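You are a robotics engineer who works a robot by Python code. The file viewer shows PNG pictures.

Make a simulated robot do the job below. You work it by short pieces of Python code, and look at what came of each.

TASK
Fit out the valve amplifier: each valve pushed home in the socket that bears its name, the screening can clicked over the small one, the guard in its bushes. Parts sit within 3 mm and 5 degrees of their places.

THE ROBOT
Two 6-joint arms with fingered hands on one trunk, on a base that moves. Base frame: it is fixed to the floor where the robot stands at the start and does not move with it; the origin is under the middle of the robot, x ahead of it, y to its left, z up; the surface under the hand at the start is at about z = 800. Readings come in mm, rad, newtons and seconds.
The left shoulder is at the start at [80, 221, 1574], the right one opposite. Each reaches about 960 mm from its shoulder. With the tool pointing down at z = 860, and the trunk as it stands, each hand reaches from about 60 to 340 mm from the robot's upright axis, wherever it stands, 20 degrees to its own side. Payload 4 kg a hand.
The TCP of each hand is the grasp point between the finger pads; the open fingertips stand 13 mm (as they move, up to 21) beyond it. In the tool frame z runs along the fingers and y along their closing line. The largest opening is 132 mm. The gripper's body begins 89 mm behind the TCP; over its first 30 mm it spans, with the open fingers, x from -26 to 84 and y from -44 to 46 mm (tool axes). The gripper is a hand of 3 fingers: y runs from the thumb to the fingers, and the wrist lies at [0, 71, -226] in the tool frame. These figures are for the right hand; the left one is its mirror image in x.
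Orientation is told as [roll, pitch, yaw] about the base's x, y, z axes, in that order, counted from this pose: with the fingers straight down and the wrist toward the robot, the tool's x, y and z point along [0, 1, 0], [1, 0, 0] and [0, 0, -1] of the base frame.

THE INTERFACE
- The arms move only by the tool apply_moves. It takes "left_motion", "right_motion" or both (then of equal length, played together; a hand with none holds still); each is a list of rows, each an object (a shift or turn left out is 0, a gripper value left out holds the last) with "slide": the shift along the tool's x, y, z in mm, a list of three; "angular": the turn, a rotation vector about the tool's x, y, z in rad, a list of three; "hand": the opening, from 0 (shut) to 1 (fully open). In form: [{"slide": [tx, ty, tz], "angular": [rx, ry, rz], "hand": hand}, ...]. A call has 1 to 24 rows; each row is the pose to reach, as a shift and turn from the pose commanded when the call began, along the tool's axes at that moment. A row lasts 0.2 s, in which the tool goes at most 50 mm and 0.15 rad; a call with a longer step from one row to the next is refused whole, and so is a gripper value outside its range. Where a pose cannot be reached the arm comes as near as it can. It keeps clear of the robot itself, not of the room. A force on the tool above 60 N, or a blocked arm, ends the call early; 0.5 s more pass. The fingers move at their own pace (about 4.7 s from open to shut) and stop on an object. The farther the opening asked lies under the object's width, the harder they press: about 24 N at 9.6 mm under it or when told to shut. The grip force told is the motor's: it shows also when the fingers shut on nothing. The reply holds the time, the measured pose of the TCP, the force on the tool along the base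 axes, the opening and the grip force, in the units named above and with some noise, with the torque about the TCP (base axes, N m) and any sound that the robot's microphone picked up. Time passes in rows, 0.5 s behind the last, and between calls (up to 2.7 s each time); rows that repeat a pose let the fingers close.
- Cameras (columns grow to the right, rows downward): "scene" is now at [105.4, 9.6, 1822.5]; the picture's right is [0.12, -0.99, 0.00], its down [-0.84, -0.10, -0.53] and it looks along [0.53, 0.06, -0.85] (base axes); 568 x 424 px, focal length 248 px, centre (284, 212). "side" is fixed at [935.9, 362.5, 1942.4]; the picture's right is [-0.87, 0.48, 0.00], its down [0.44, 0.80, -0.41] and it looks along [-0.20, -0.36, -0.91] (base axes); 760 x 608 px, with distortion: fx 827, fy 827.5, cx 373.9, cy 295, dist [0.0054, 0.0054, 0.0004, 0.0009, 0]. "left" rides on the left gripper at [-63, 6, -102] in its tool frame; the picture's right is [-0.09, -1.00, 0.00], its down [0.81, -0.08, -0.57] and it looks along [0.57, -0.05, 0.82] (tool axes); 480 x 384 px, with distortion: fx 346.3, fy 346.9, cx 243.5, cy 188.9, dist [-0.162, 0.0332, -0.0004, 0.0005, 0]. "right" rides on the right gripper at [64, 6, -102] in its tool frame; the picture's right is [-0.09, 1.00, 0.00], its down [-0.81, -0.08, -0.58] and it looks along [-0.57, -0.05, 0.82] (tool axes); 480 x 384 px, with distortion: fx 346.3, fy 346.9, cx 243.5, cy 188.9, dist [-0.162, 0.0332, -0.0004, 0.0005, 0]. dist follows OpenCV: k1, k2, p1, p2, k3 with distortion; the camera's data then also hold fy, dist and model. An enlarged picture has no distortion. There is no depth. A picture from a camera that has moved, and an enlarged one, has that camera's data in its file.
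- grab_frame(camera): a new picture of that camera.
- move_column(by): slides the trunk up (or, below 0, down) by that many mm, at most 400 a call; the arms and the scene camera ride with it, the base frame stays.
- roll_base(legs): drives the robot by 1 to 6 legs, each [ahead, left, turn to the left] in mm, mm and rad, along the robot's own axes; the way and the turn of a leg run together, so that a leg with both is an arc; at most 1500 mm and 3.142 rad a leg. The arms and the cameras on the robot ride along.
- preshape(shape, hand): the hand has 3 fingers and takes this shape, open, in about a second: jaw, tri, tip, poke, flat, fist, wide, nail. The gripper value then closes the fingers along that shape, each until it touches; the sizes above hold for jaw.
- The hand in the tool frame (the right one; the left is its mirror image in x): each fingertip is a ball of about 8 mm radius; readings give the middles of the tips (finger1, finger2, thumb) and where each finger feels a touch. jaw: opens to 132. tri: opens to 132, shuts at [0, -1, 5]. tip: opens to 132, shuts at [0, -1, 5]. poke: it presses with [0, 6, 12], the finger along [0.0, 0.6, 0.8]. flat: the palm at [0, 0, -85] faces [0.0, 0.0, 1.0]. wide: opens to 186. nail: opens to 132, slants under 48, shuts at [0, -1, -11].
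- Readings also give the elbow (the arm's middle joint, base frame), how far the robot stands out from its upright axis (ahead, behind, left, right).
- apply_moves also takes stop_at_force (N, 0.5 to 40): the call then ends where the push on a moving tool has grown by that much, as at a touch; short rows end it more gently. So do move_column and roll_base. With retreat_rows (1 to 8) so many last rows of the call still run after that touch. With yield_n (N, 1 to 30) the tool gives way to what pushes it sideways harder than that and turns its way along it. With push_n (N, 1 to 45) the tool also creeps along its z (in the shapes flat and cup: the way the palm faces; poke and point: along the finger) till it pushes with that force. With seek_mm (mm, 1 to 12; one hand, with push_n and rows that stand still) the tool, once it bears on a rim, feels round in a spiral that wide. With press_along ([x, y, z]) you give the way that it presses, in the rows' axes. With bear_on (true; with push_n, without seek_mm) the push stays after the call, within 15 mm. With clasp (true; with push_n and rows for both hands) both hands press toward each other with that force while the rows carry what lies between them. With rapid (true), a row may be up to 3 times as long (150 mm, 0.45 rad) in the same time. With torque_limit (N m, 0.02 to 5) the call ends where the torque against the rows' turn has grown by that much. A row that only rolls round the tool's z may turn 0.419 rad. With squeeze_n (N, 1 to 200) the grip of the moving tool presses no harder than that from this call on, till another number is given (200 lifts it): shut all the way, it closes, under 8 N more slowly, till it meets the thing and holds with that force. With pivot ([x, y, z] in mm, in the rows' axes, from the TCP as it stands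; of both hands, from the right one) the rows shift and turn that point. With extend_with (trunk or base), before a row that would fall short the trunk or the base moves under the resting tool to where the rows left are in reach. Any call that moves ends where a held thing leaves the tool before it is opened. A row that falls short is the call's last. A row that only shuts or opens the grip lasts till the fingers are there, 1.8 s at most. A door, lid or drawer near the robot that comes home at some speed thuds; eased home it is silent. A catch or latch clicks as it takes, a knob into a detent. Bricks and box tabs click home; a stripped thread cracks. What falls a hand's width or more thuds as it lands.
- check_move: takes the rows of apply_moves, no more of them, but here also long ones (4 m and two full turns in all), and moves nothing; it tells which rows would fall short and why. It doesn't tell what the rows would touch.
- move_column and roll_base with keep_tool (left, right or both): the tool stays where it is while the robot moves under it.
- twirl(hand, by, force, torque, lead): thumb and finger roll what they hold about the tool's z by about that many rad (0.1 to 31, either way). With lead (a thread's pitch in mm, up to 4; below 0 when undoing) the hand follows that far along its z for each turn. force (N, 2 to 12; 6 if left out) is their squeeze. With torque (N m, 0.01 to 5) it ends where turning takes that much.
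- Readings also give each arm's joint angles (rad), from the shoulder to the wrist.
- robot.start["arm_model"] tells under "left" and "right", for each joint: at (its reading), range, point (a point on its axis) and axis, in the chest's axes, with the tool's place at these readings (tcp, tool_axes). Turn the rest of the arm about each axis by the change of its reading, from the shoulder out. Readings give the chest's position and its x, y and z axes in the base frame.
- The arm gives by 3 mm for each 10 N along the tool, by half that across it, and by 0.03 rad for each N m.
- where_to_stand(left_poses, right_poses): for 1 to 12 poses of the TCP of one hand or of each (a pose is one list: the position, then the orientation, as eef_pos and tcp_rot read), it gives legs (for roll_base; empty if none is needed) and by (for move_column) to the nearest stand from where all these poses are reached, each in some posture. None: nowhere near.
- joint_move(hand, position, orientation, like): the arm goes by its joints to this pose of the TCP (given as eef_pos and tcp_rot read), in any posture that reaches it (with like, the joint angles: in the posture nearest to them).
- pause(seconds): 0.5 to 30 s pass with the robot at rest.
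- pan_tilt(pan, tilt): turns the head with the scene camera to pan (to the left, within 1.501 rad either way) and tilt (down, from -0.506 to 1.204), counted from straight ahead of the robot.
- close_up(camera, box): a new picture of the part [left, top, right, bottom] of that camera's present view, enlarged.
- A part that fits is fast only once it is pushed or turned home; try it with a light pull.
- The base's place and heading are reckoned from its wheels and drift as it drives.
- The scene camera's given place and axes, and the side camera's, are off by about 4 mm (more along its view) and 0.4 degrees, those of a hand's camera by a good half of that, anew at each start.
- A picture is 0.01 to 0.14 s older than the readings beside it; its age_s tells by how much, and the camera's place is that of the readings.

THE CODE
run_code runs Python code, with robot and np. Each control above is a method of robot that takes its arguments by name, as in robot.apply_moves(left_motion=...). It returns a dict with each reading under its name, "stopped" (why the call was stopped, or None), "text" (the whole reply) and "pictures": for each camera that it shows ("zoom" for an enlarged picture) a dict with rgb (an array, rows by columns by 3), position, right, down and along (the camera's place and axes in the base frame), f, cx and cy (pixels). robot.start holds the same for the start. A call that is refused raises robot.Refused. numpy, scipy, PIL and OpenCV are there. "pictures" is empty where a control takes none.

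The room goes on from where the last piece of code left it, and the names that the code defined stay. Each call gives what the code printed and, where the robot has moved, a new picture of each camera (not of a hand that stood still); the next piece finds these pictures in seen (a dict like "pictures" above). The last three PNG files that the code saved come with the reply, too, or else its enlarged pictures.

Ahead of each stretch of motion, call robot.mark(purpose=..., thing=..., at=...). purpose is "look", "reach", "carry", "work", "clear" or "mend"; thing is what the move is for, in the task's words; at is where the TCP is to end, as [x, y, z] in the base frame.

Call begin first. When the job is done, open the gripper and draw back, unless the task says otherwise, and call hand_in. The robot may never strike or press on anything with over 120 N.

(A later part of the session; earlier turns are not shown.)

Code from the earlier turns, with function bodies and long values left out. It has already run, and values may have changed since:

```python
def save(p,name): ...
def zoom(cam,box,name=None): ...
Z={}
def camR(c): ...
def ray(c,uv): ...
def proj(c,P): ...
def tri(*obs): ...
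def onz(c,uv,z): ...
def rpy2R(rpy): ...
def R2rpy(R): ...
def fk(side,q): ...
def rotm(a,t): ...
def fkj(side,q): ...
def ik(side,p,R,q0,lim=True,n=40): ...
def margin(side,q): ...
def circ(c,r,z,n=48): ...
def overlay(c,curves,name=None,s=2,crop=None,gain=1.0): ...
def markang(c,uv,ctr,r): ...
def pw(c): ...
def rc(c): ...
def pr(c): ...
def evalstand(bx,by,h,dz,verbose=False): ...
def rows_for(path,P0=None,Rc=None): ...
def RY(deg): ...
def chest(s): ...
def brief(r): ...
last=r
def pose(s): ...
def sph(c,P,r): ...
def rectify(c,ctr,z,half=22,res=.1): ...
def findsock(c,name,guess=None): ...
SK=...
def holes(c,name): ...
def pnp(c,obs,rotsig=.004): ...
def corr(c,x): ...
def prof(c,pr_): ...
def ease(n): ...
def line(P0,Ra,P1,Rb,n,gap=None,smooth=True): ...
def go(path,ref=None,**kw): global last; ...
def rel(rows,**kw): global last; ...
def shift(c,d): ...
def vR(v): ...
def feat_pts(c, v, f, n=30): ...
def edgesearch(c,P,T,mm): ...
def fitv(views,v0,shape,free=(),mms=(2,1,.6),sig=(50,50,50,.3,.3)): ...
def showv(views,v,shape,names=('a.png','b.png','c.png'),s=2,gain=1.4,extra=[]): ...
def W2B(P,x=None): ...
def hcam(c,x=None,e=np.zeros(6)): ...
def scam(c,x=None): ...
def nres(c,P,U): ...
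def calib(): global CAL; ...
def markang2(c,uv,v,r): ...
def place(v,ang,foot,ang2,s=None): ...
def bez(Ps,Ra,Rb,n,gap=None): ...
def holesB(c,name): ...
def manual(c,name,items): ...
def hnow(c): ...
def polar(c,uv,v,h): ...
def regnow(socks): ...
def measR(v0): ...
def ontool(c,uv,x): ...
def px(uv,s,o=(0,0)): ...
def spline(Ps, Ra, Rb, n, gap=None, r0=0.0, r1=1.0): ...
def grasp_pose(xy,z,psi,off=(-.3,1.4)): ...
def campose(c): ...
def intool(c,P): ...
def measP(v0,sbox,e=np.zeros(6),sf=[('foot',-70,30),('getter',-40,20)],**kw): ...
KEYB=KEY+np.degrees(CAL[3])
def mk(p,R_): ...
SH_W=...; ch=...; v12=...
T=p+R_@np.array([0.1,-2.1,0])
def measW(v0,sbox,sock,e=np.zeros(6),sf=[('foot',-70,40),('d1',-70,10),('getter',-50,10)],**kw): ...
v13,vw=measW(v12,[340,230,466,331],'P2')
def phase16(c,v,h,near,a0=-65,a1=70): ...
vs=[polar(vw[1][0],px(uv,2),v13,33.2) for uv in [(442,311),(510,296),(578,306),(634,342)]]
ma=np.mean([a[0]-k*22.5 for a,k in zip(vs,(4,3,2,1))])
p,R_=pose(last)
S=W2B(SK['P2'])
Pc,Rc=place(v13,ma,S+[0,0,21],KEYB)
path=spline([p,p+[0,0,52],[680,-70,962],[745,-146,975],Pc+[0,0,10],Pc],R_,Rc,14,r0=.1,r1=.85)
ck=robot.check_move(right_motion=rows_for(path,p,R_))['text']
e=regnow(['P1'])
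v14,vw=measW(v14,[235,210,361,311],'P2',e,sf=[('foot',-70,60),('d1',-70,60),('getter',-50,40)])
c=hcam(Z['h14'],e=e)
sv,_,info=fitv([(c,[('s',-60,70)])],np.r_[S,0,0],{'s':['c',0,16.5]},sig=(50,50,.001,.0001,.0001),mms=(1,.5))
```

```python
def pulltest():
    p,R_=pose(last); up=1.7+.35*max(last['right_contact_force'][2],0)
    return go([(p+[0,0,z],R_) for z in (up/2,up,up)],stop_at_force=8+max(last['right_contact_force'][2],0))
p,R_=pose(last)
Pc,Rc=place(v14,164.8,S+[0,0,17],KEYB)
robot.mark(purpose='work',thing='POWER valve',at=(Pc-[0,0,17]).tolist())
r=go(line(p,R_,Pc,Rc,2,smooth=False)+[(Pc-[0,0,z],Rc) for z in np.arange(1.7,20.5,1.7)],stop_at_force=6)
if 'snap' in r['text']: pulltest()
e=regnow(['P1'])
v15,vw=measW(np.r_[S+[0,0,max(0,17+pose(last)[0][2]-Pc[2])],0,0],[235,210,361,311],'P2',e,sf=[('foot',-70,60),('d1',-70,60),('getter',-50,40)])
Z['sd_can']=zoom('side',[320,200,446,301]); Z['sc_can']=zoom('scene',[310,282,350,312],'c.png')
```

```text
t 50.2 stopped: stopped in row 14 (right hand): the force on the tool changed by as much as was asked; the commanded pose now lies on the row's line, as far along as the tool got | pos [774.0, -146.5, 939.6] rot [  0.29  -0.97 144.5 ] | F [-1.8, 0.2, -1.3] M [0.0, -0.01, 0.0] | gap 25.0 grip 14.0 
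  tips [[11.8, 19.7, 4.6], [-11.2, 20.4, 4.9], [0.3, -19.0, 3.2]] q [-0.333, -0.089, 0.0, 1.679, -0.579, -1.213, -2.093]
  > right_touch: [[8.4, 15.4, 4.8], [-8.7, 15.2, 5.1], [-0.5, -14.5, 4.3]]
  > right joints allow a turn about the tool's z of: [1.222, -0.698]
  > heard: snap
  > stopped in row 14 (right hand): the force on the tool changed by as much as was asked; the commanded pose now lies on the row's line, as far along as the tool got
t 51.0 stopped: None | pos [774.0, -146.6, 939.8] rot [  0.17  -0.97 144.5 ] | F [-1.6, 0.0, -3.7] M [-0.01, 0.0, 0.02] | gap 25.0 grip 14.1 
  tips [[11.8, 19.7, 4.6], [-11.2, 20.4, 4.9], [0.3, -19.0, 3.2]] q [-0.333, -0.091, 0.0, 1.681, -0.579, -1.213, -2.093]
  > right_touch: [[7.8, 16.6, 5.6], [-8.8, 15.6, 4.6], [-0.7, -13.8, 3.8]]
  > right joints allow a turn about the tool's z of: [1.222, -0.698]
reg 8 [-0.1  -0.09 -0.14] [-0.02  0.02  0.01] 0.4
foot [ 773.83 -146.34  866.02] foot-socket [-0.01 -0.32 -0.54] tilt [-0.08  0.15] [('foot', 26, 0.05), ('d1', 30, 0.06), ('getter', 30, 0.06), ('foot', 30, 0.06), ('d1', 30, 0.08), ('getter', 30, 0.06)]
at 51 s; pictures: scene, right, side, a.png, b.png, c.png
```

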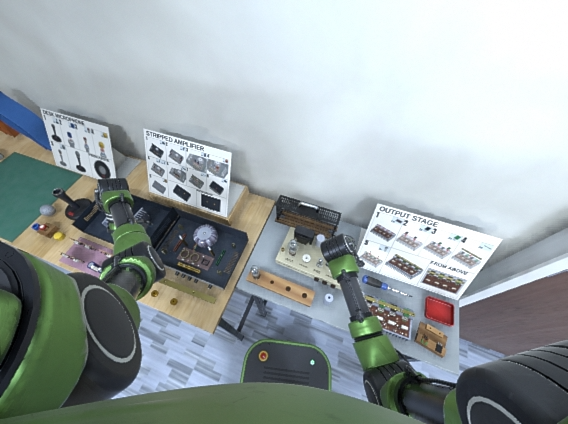

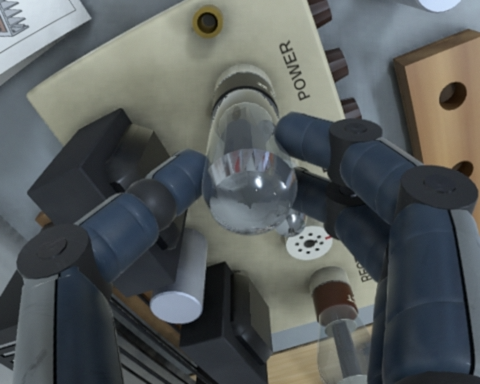

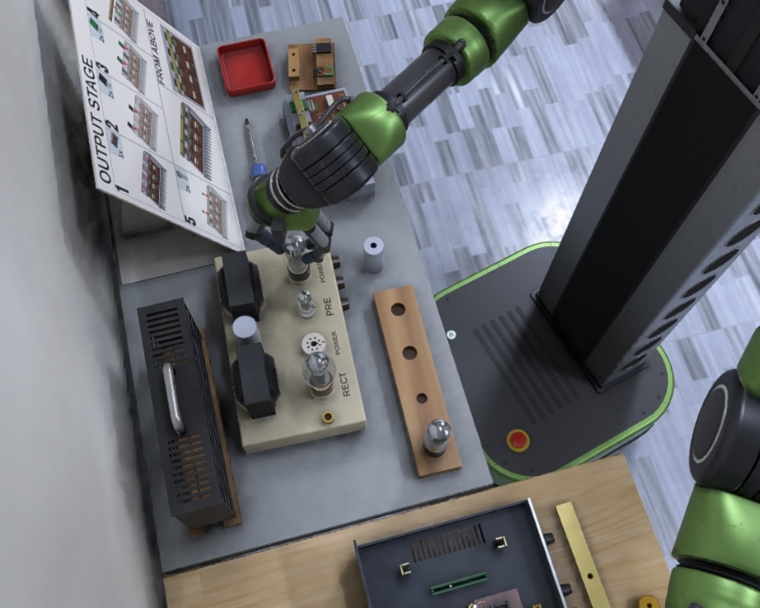

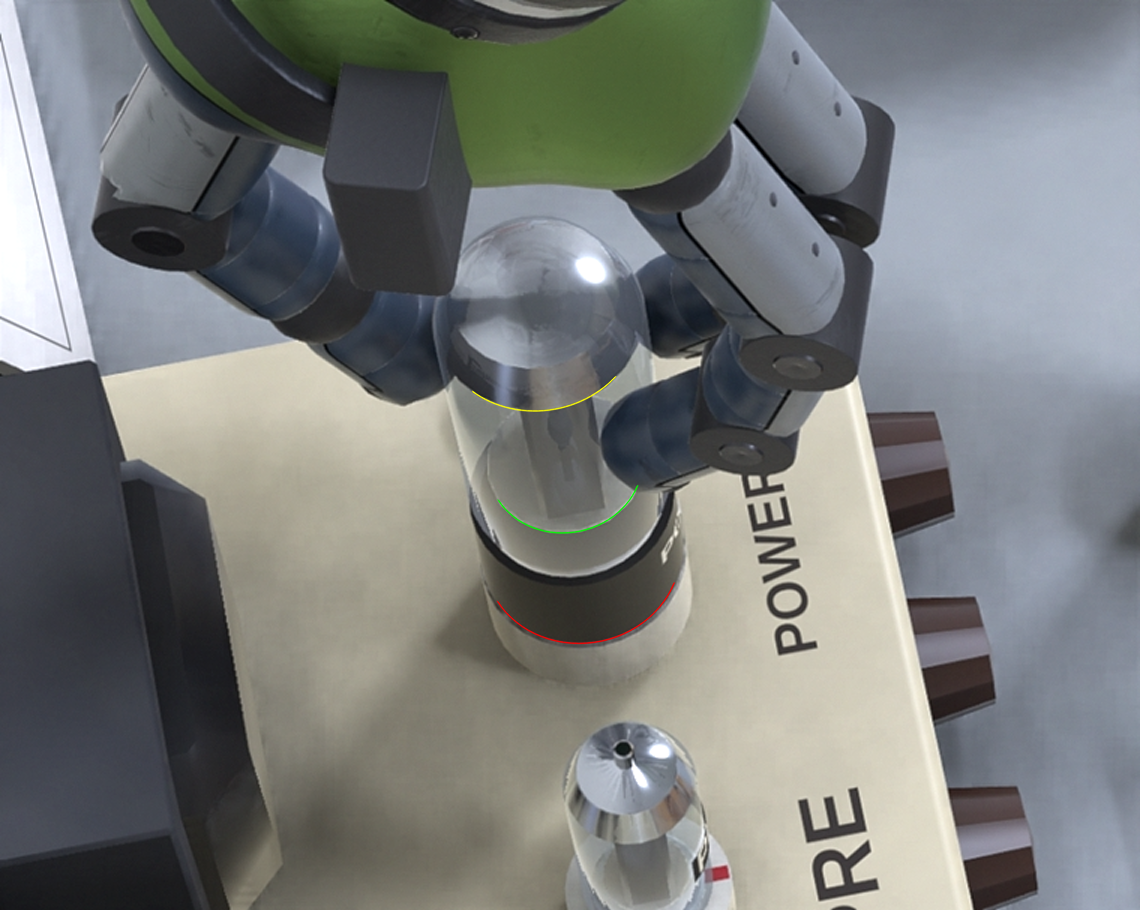

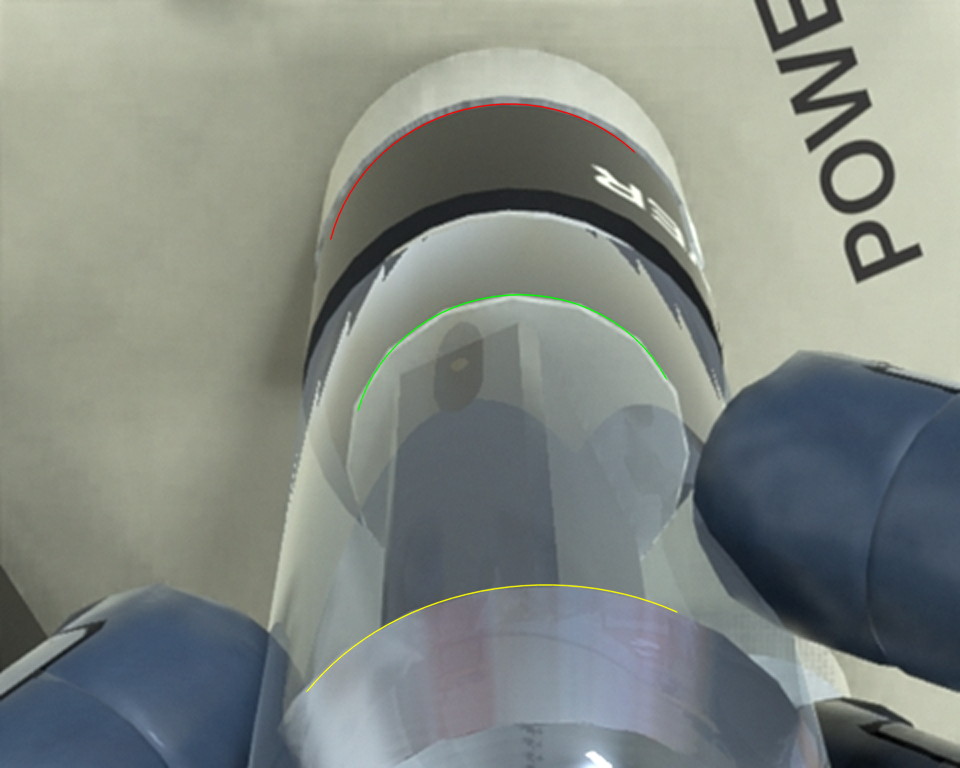

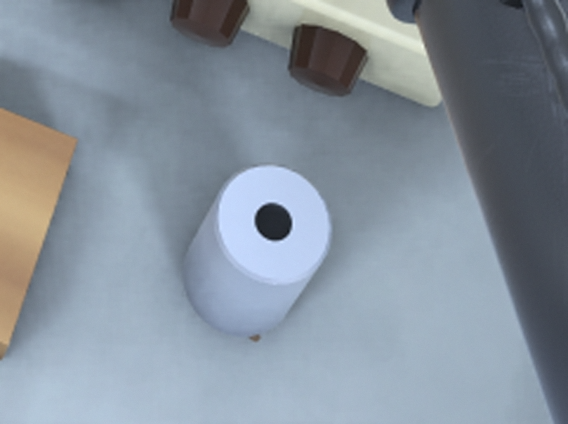

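```python
Z['h15bush']=hcam(zoom('right',[165,0,245,64]),e=e)
c1=scam(zoom('side',[370,390,496,491]))
w1,_,info=fitv([(c1,[('foot',-70,60),('d1',-70,60),('getter',-50,50)])],[725,162,821.5,0,0],SH_W,sig=(50,50,.001,.0001,.0001),mms=(1,.6,.4)); print(w1,info,phase16(c1,w1,33.2,189))
p,R_=pose(last); T,RT=grasp_pose(w1[:2],894,168,off=(-.5,.5))
def mk(p,R_): return spline([p,[p[0],p[1],980],[p[0]-12,p[1]+25,995],[728,40,985],[T[0],T[1]-15,955],[T[0],T[1],935],T],R_,RT,16,gap=52,r0=.15,r1=.85)
ck=robot.check_move(right_motion=rows_for(mk(p,R_),p,R_))['text']; print(ck)
if 'every row' in ck:
    robot.mark(purpose='clear',thing='POWER valve',at=p.tolist())
    go([(p,R_,44)])
    robot.mark(purpose='reach',thing='POWER valve',at=T.tolist())
    go(mk(*pose(last)))
    v16,vw=measW(w1,[370,370,496,471],'P1',sig=(50,50,50,.002,.002))
    Z['h16']=robot.grab_frame(camera='right')['pictures']['right']; print(intool(Z['h16'],v16[:3]+[0,0,66]))
```

```text
[725.11 162.08 821.5    0.    -0.  ] [('foot', 30, 0.07), ('d1', 30, 0.07), ('getter', 30, 0.11)] (np.float64(189.5), np.float64(0.026), np.float64(0.123))
every row is in reach
right fingertips at the last pose, as now bent (base frame): [[705.0, 154.0, 891.0], [710.0, 178.0, 891.0], [746.0, 158.0, 892.0]]
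t 52.2 stopped: None | pos [776.0, -147.0, 939.7] rot [  0.17  -0.86 144.39] | F [0.5, -0.1, 0.7] M [0.0, -0.02, 0.01] | gap 43.3 grip 0.1 
  tips [[12.3, 30.2, 5.1], [-12.3, 30.3, 5.4], [-0.2, -30.1, 3.4]] q [-0.332, -0.089, 0.0, 1.684, -0.579, -1.215, -2.094]
  > right_mean force: [-0.42, 0.34, -1.5]
  > right joints allow a turn about the tool's z of: [1.222, -0.698]
t 55.9 stopped: None | pos [723.4, 162.0, 896.2] rot [ -0.11  -0.4  168.11] | F [-0.2, -0.4, -0.6] M [-0.01, 0.01, 0.0] | gap 51.8 grip 0.0 
  tips [[12.5, 33.5, 4.6], [-12.0, 33.6, 5.2], [0.2, -34.8, 3.6]] q [-0.986, 0.297, 0.0, 1.08, -0.696, -1.175, -1.74]
  > right joints allow a turn about the tool's z of: [1.396, -0.873]
foot [726.86 161.05 823.86] foot-socket [-80.26 197.5  -42.7 ] tilt [ 0.28 -0.03] [('foot', 29, 0.31), ('d1', 26, 0.18), ('getter', 28, 0.3), ('foot', 30, 0.06), ('d1', 30, 0.08), ('getter', 30, 0.03)]
[ 0.14 -2.81  6.14]
at 56 s; pictures: scene, right, side, a.png, b.png
```

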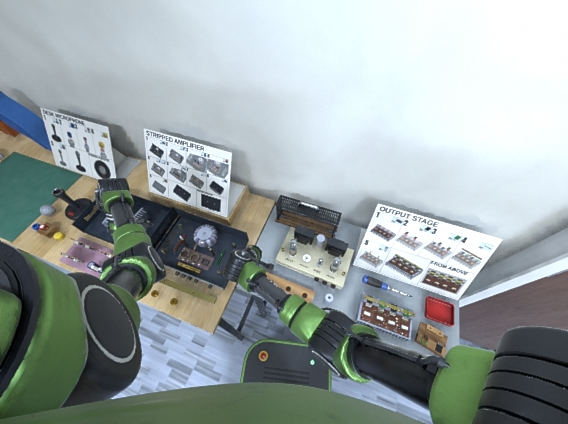

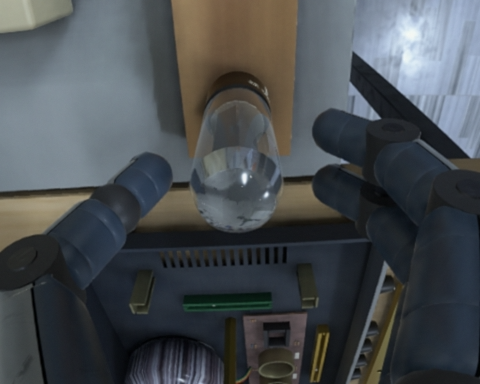

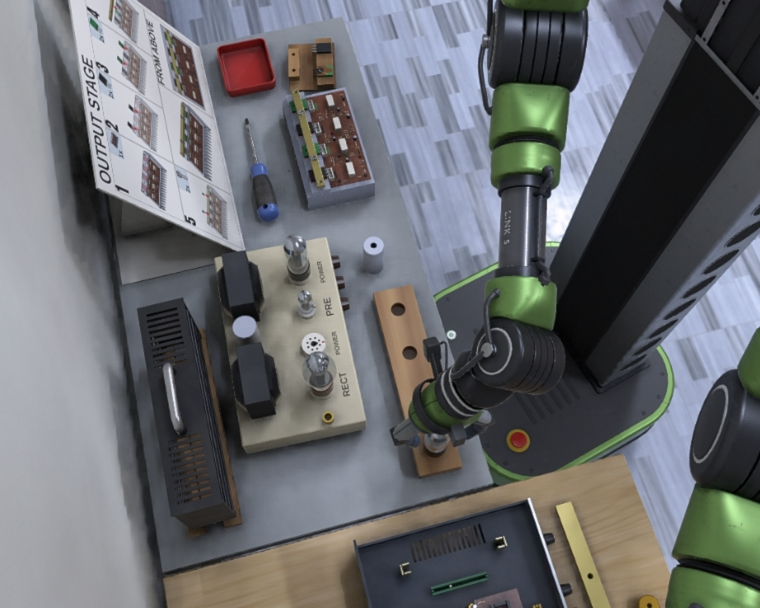

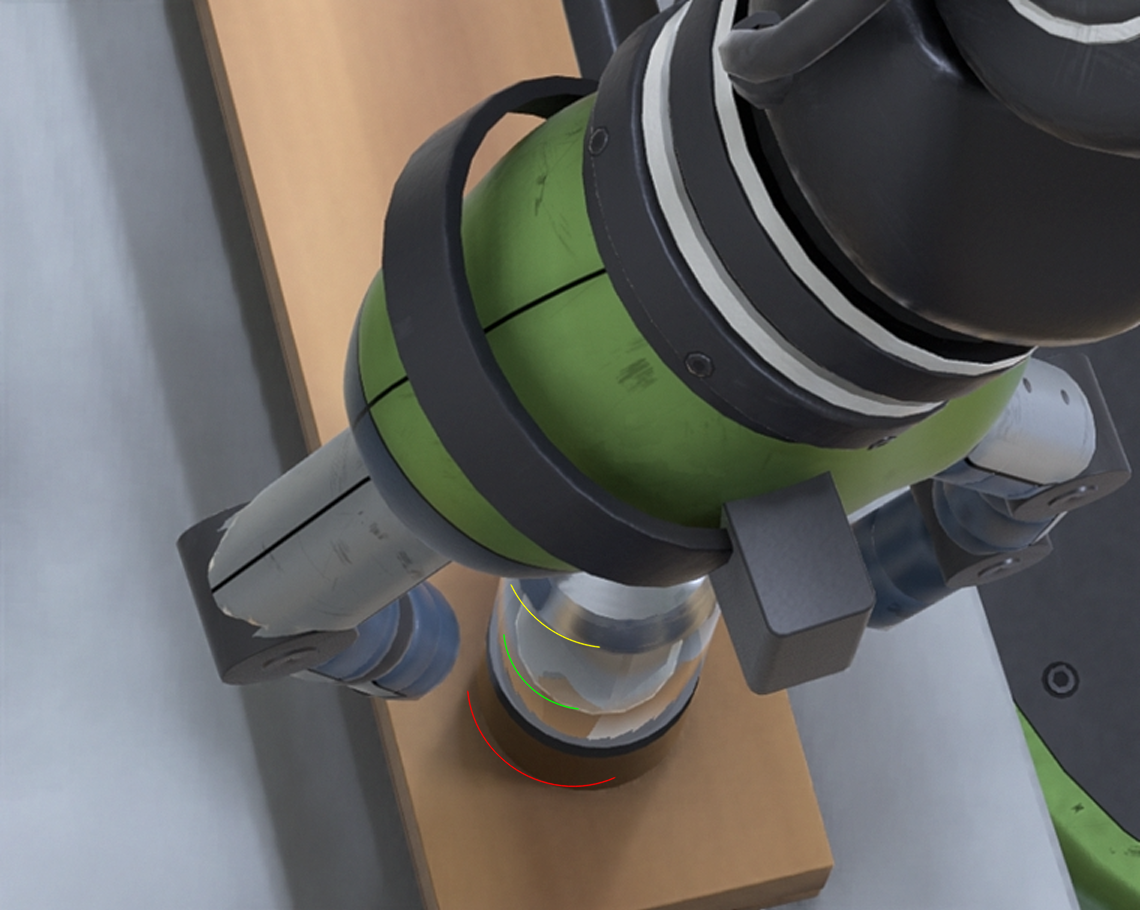

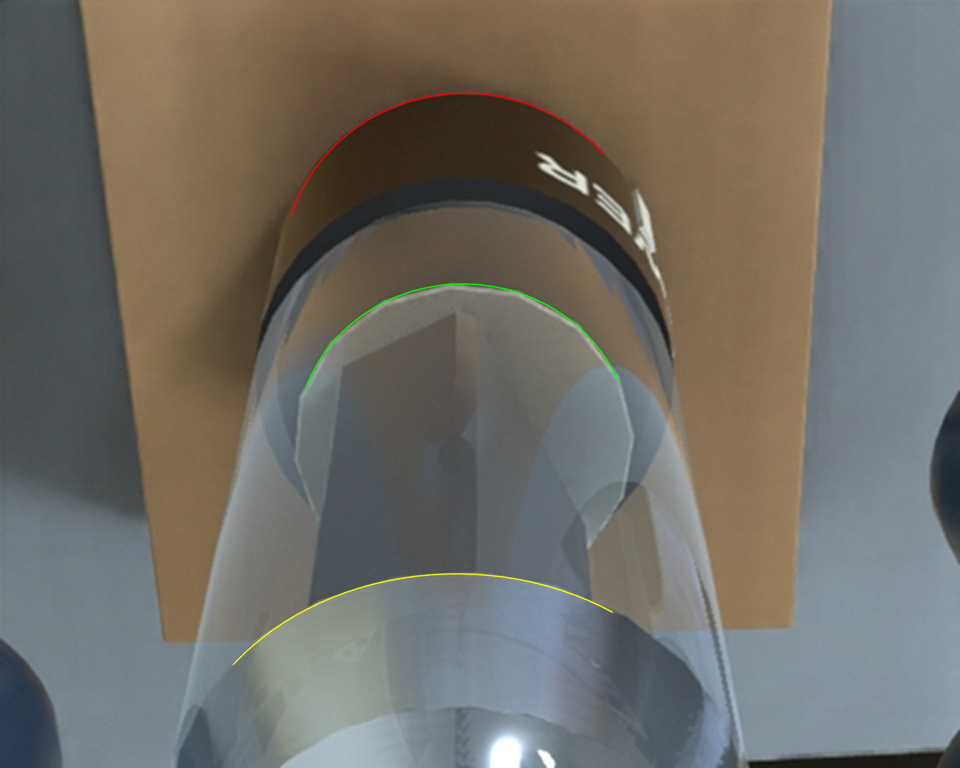

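```python
p,R_=pose(last); T=p+R_@np.array([0.4,-3.0,1.0])
robot.mark(purpose='reach',thing='POWER valve',at=T.tolist())
go(line(p,R_,T,R_,2,gap=42)+[(T,R_,0)]*2,squeeze_n=14)
e=np.r_[w1[:3]-v16[:3],0,0,0]
v17,vw=measW(w1,[370,370,496,471],'P1',e,sf=[('foot',-70,60),('d1',-60,60),('getter',-40,40)])
print(phase16(vw[1][0],v17,33.2,189),phase16(vw[0][0],v17,33.2,189,-60,60))
```

```text
t 58.2 stopped: None | pos [725.0, 161.1, 896.2] rot [ -0.11  -0.4  168.11] | F [-0.3, 0.1, -1.2] M [0.01, 0.04, 0.02] | gap 24.4 grip 13.6 
  tips [[12.4, 19.1, 4.7], [-11.8, 19.5, 4.6], [-0.4, -21.3, 2.6]] q [-0.979, 0.298, 0.0, 1.073, -0.696, -1.168, -1.742]
  > right_mean force: [-0.23, -0.18, 0.19]
  > right_touch: [[9.1, 14.2, 4.7], [-9.2, 14.3, 5.1], [-0.3, -14.5, 3.8]]
  > right joints allow a turn about the tool's z of: [1.222, -0.873]
foot [725.28 161.63 820.48] foot-socket [-81.84 198.08 -46.08] tilt [-0.35 -1.16] [('foot', 30, 0.09), ('d1', 30, 0.18), ('getter', 26, 0.21), ('foot', 30, 0.1), ('d1', 30, 0.12), ('getter', 30, 0.04)]
(np.float64(188.5), np.float64(0.025), np.float64(0.12)) (np.float64(189.0), np.float64(0.1), np.float64(0.149))
at 58 s; pictures: scene, right, side, a.png, b.png
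```

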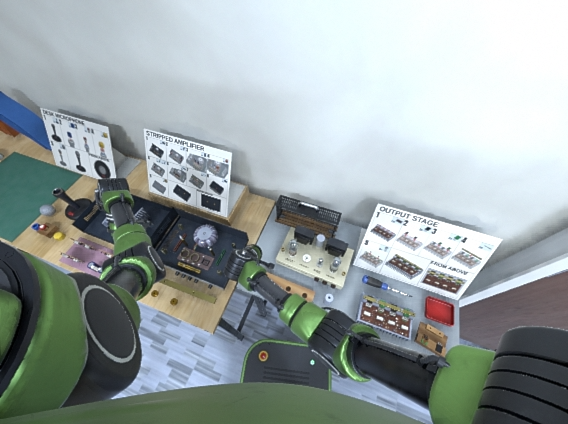

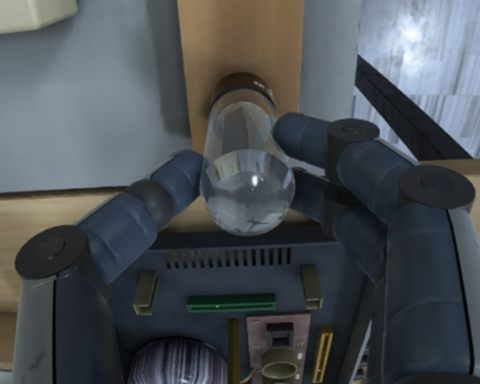

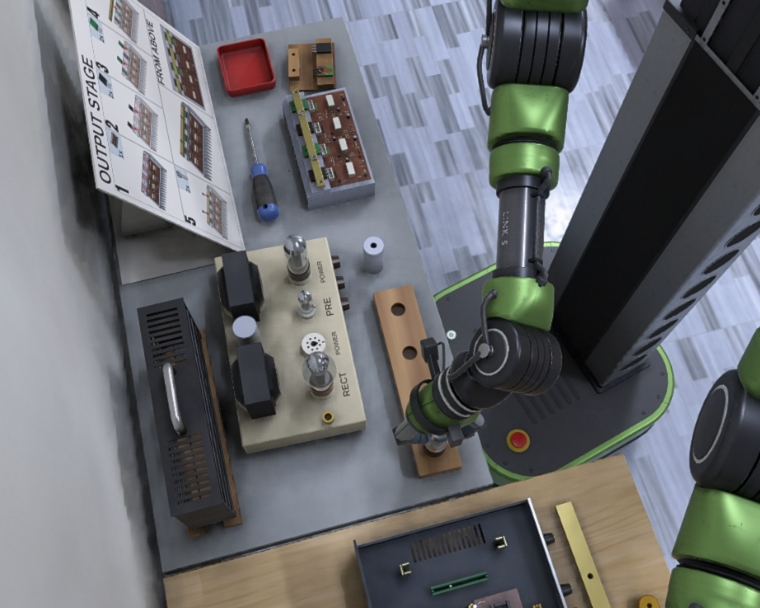

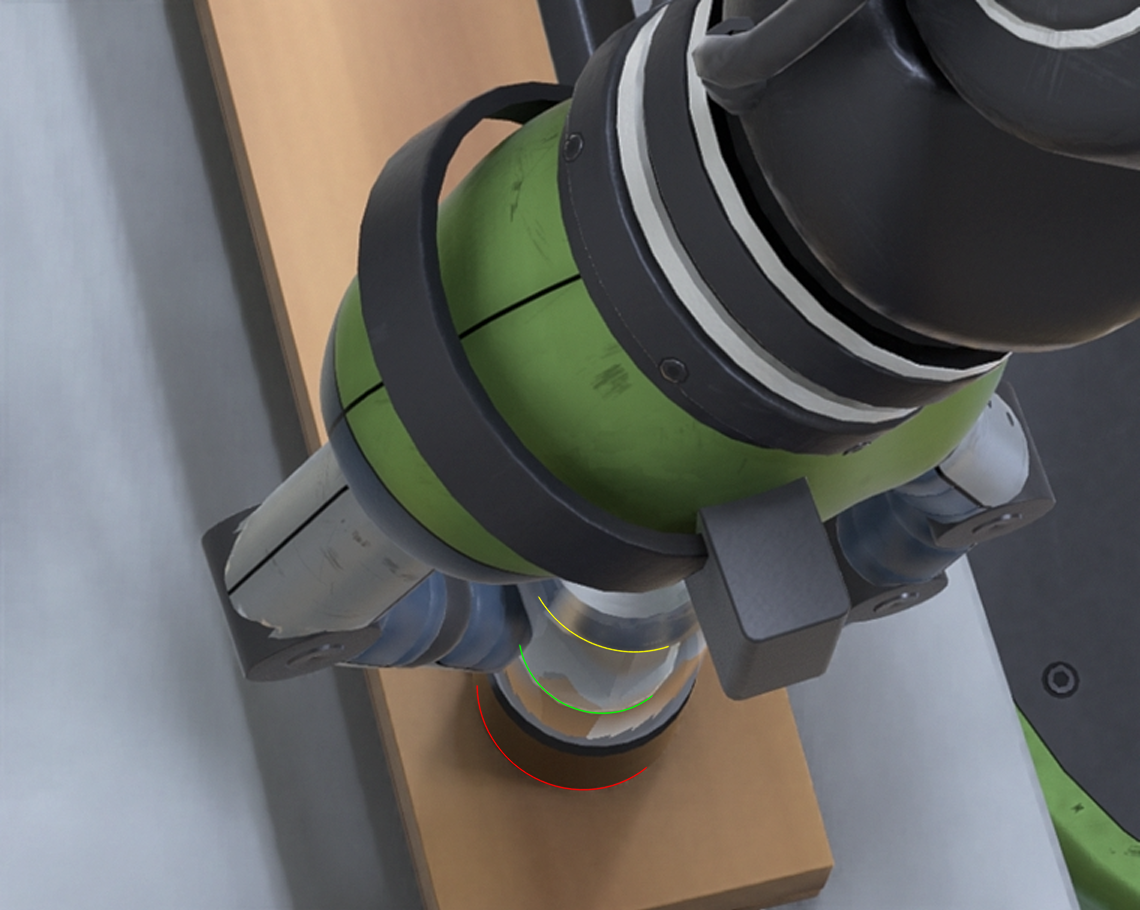

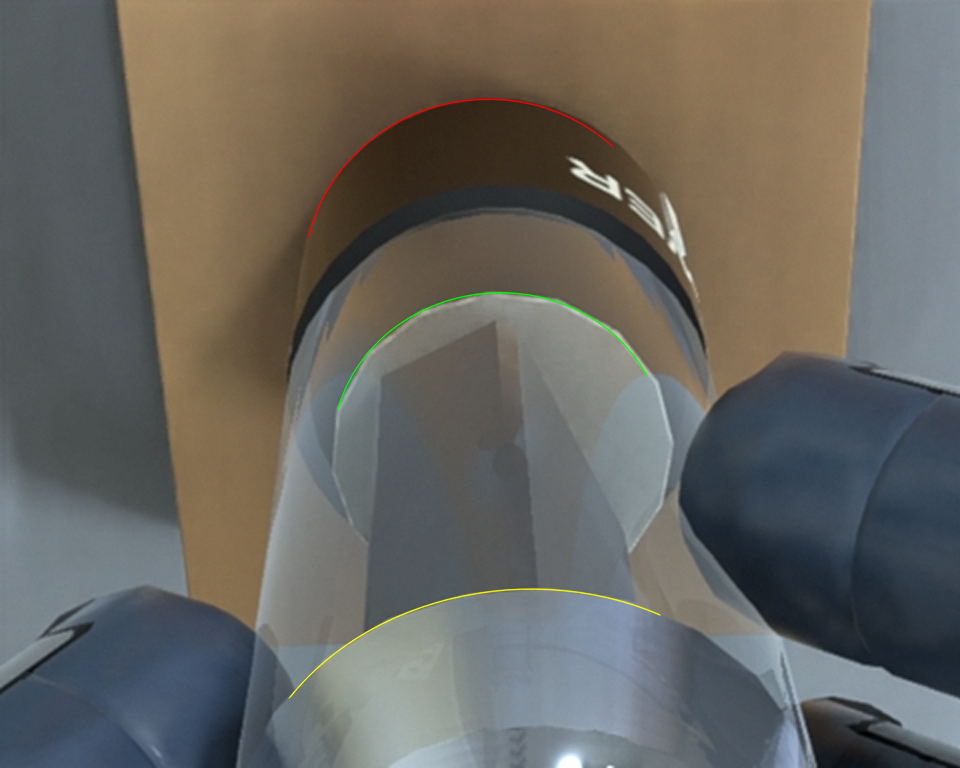

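```python
def handpts(g):
    o=[]
    def seg(a,b,r): o.extend([np.r_[np.array(a)+(np.array(b)-np.array(a))*t,r] for t in np.linspace(0,1,6)])
    h=g/2+8
    for x in (12,-12): seg([x,h,5],[x,h+14,-13],8.5); seg([x,h+14,-13],[x,34+h*.6,-44],11); seg([x,34+h*.6,-44],[x,30,-90],12)
    seg([0,-h,4],[0,-40-h*.65,-43],10); seg([0,-40-h*.65,-43],[0,-30,-90],13)
    return np.array(o)
def clearance(path,g,obst):
    H=handpts(g); out={}
    for n,(c,r,top) in obst.items():
        m=1e9
        for w in path:
            Q=w[0]+H[:,:3]@w[1].T; d=np.hypot(np.maximum(np.hypot(Q[:,0]-c[0],Q[:,1]-c[1])-r,0),np.maximum(Q[:,2]-top,0))-H[:,3]; m=min(m,d.min())
        out[n]=round(float(m),1)
    return out
OB={'RECTb':(W2B(SK['RECT']),22.5,942),'RECTt':(W2B(SK['RECT']),15,976),'P2':(W2B(SK['P2']),16.5,964),'PRE':(W2B(SK['PRE']),11,917)}
p,R_=pose(last); S=W2B(SK['P1']); vv=v17.copy(); vv[:3]-=e[:3]
Pc,Rc=place(vv,188.7,S+[0,0,21],KEYB); print(Pc,np.degrees(R2rpy(Rc)))
path=spline([p,p+[0,0,55],[718,80,966],[728,-16,972],Pc+[-8,2.4,8],Pc],R_,Rc,16,r0=.1,r1=.7)
ck=robot.check_move(right_motion=rows_for(path,p,R_))['text']; print(ck); cl=clearance(path,25,OB); print(cl)
if 'every row' in ck and min(cl.values())>6:
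    robot.mark(purpose='carry',thing='POWER valve',at=Pc.tolist())
    go(path)
    v18,vw=measW(np.r_[S+[0,0,21],0,0],[250,280,376,381],'P1')
    Z['h18']=zoom('right',[190,40,290,120],'c.png')
```

```text
[806.65 -36.17 960.95] [ -0.22  -1.61 142.54]
every row is in reach
right fingertips at the last pose, as now bent (base frame): [[786.0, -34.0, 955.0], [800.0, -15.0, 955.0], [825.0, -49.0, 956.0]]
{'RECTb': 19.5, 'RECTt': 22.1, 'P2': 77.3, 'PRE': 47.7}
t 61.9 stopped: None | pos [806.8, -35.6, 959.9] rot [ -0.34  -1.55 142.61] | F [-0.1, 0.5, -0.3] M [-0.01, 0.01, 0.02] | gap 24.4 grip 13.9 
  tips [[12.4, 19.1, 4.7], [-11.8, 19.5, 4.6], [-0.4, -21.3, 2.6]] q [-0.552, 0.117, 0.0, 1.511, -0.628, -1.384, -1.897]
  > right_touch: [[8.3, 14.6, 5.6], [-9.1, 13.1, 5.6], [0.0, -13.9, 4.4]]
  > right joints allow a turn about the tool's z of: [1.047, -0.873]
foot [807.91 -35.68 886.12] foot-socket [ 0.79  0.78 19.55] tilt [-0.13  0.  ] [('foot', 27, 0.06), ('d1', 30, 0.13), ('getter', 30, 0.09), ('foot', 28, 0.11), ('d1', 29, 0.1), ('getter', 30, 0.05)]
at 62 s; pictures: scene, right, side, a.png, b.png, c.png
```

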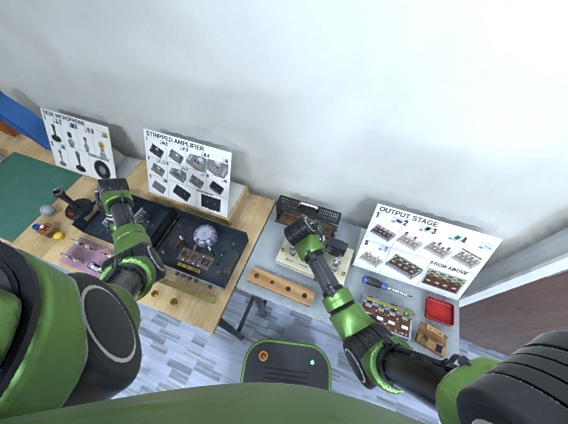

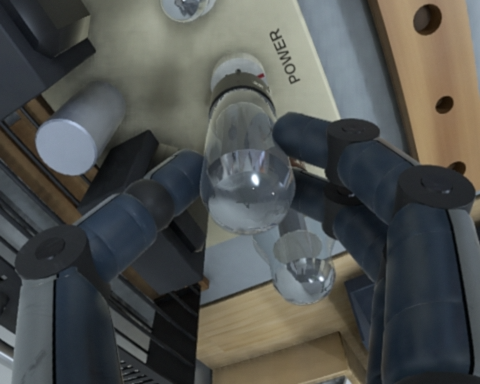

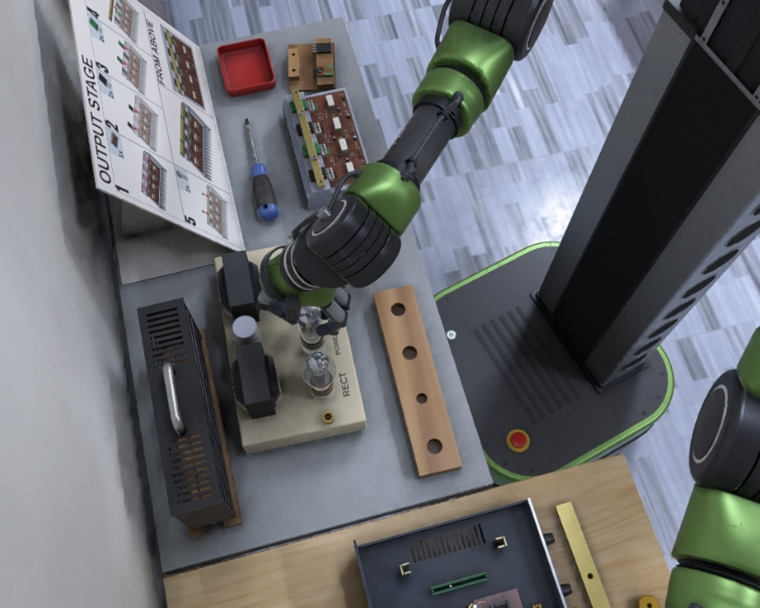

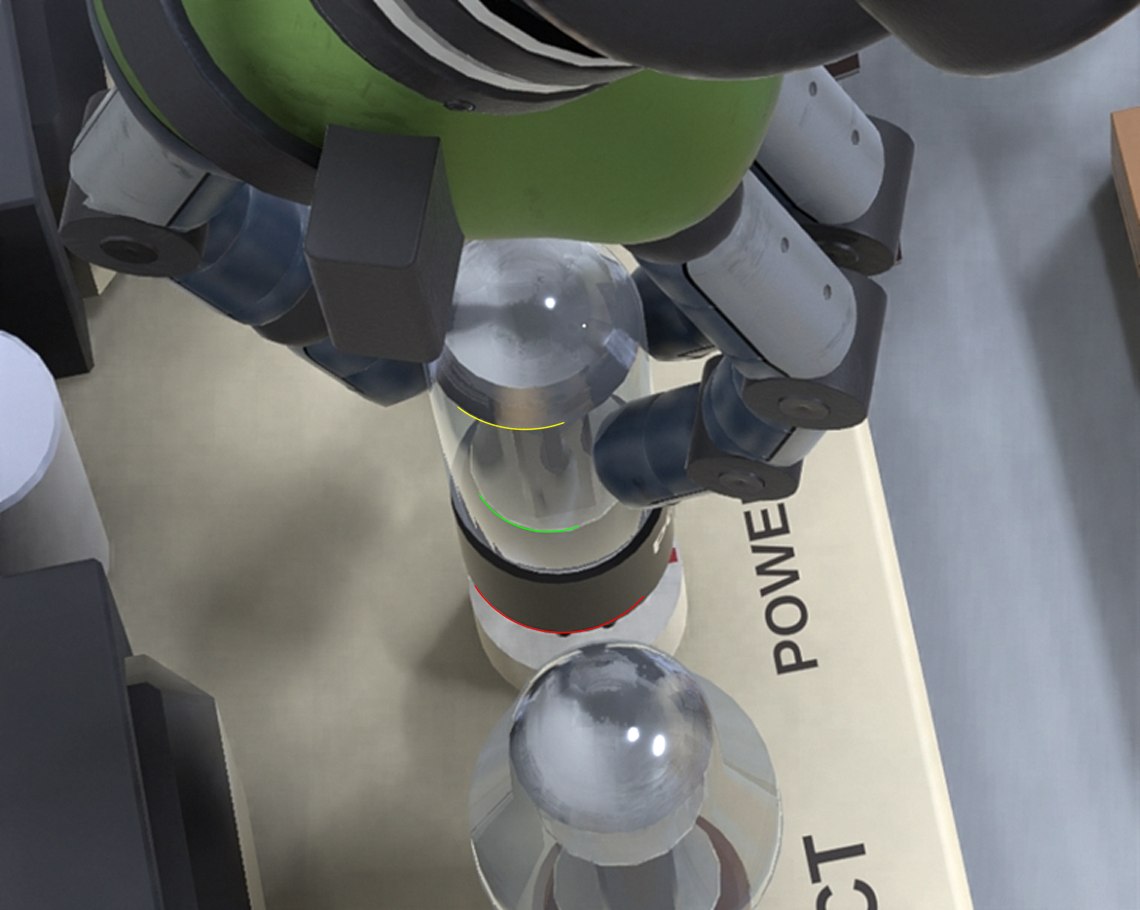

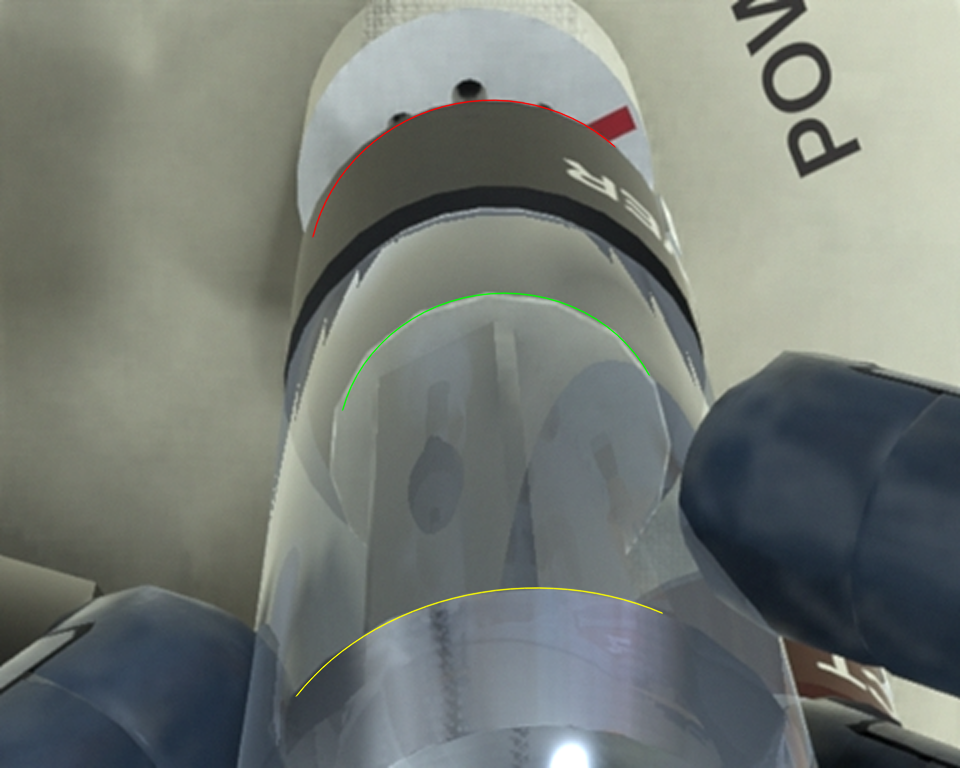

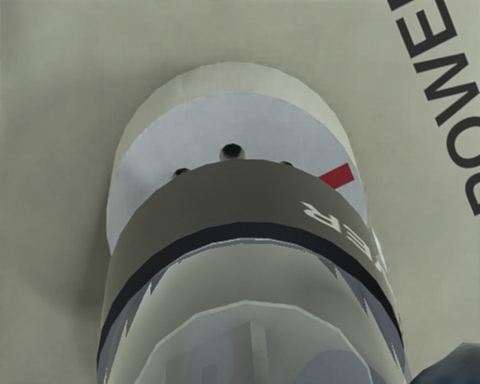

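```python
c=hcam(Z['h18']); sv,_,info=fitv([(c,[('s',-60,80)])],np.r_[S,0,0],{'s':['c',0,16.55]},sig=(50,50,.001,.0001,.0001),mms=(1.5,1,.5)); print(sv[:3]-S,info)
e=np.r_[S-sv[:3],0,0,0]
v18,vw=measW(v18,[250,280,376,381],'P1',e,sf=[('foot',-70,60),('d1',-70,40),('getter',-50,40)])
a1=phase16(vw[1][0],v18,33.2,KEYB); a2=phase16(vw[0][0],v18,33.2,KEYB,-70,40); print(a1,a2)
if np.linalg.norm(e)<1.5 and abs(a1[0]-KEYB)<3 and np.linalg.norm(v18[:2]-S[:2])<2.5:
    p,R_=pose(last)
    Pc,Rc=place(v18,a1[0],S+[0,0,17],KEYB)
    robot.mark(purpose='work',thing='POWER valve',at=(Pc-[0,0,17]).tolist())
    r=go(line(p,R_,Pc,Rc,2,smooth=False)+[(Pc-[0,0,z],Rc) for z in np.arange(1.7,22.2,1.7)],stop_at_force=6)
    if 'snap' in r['text']: pulltest()
    v19,vw=measW(np.r_[S+[0,0,max(0,17+pose(last)[0][2]-Pc[2])],0,0],[250,280,376,381],'P1',e,sf=[('foot',-80,-25),('d1',-70,40),('getter',-50,40)])
```

```text
[ 0.47 -0.97  0.  ] [('s', 30, 0.03)]
foot [807.69 -35.15 886.72] foot-socket [ 0.56  1.31 20.15] tilt [-0.17 -0.14] [('foot', 30, 0.06), ('d1', 30, 0.07), ('getter', 30, 0.08), ('foot', 29, 0.1), ('d1', 30, 0.11), ('getter', 30, 0.04)]
(np.float64(163.8810266443496), np.float64(0.026), np.float64(0.117)) (np.float64(163.6310266443496), np.float64(0.027), np.float64(0.12))
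t 65.5 stopped: stopped in row 15 (right hand): the force on the tool changed by as much as was asked; the commanded pose now lies on the row's line, as far along as the tool got | pos [808.3, -38.0, 939.1] rot [ -0.17  -1.55 141.81] | F [-2.6, 0.2, 0.1] M [-0.02, -0.01, 0.0] | gap 24.1 grip 14.4 
  tips [[12.4, 19.1, 4.7], [-11.8, 19.5, 4.6], [0.5, -20.6, 4.3]] q [-0.55, 0.124, 0.0, 1.445, -0.639, -1.344, -1.852]
  > right_touch: [[8.5, 14.4, 5.2], [-9.5, 15.2, 5.9], [-0.7, -14.4, 4.2]]
  > right joints allow a turn about the tool's z of: [1.222, -0.873]
  > heard: snap
  > stopped in row 15 (right hand): the force on the tool changed by as much as was asked; the commanded pose now lies on the row's line, as far along as the tool got
t 66.3 stopped: None | pos [808.1, -38.1, 939.6] rot [ -0.06  -1.55 141.81] | F [-0.8, 0.6, -3.7] M [0.05, -0.02, 0.02] | gap 23.8 grip 13.9 
  tips [[12.4, 19.1, 4.7], [-11.8, 19.5, 4.6], [0.5, -20.6, 4.3]] q [-0.55, 0.12, 0.0, 1.449, -0.639, -1.347, -1.852]
  > right_touch: [[8.8, 13.8, 5.0], [-8.4, 13.8, 5.0], [0.0, -14.4, 4.7]]
  > right joints allow a turn about the tool's z of: [1.222, -0.873]
foot [807.99 -36.48 866.83] foot-socket [ 0.87 -0.03  0.27] tilt [-0.36 -0.8 ] [('foot', 30, 0.1), ('d1', 30, 0.09), ('getter', 30, 0.23), ('foot', 28, 0.27), ('d1', 21, 0.3), ('getter', 30, 0.04)]
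at 66 s; pictures: scene, right, side, a.png, b.png
```

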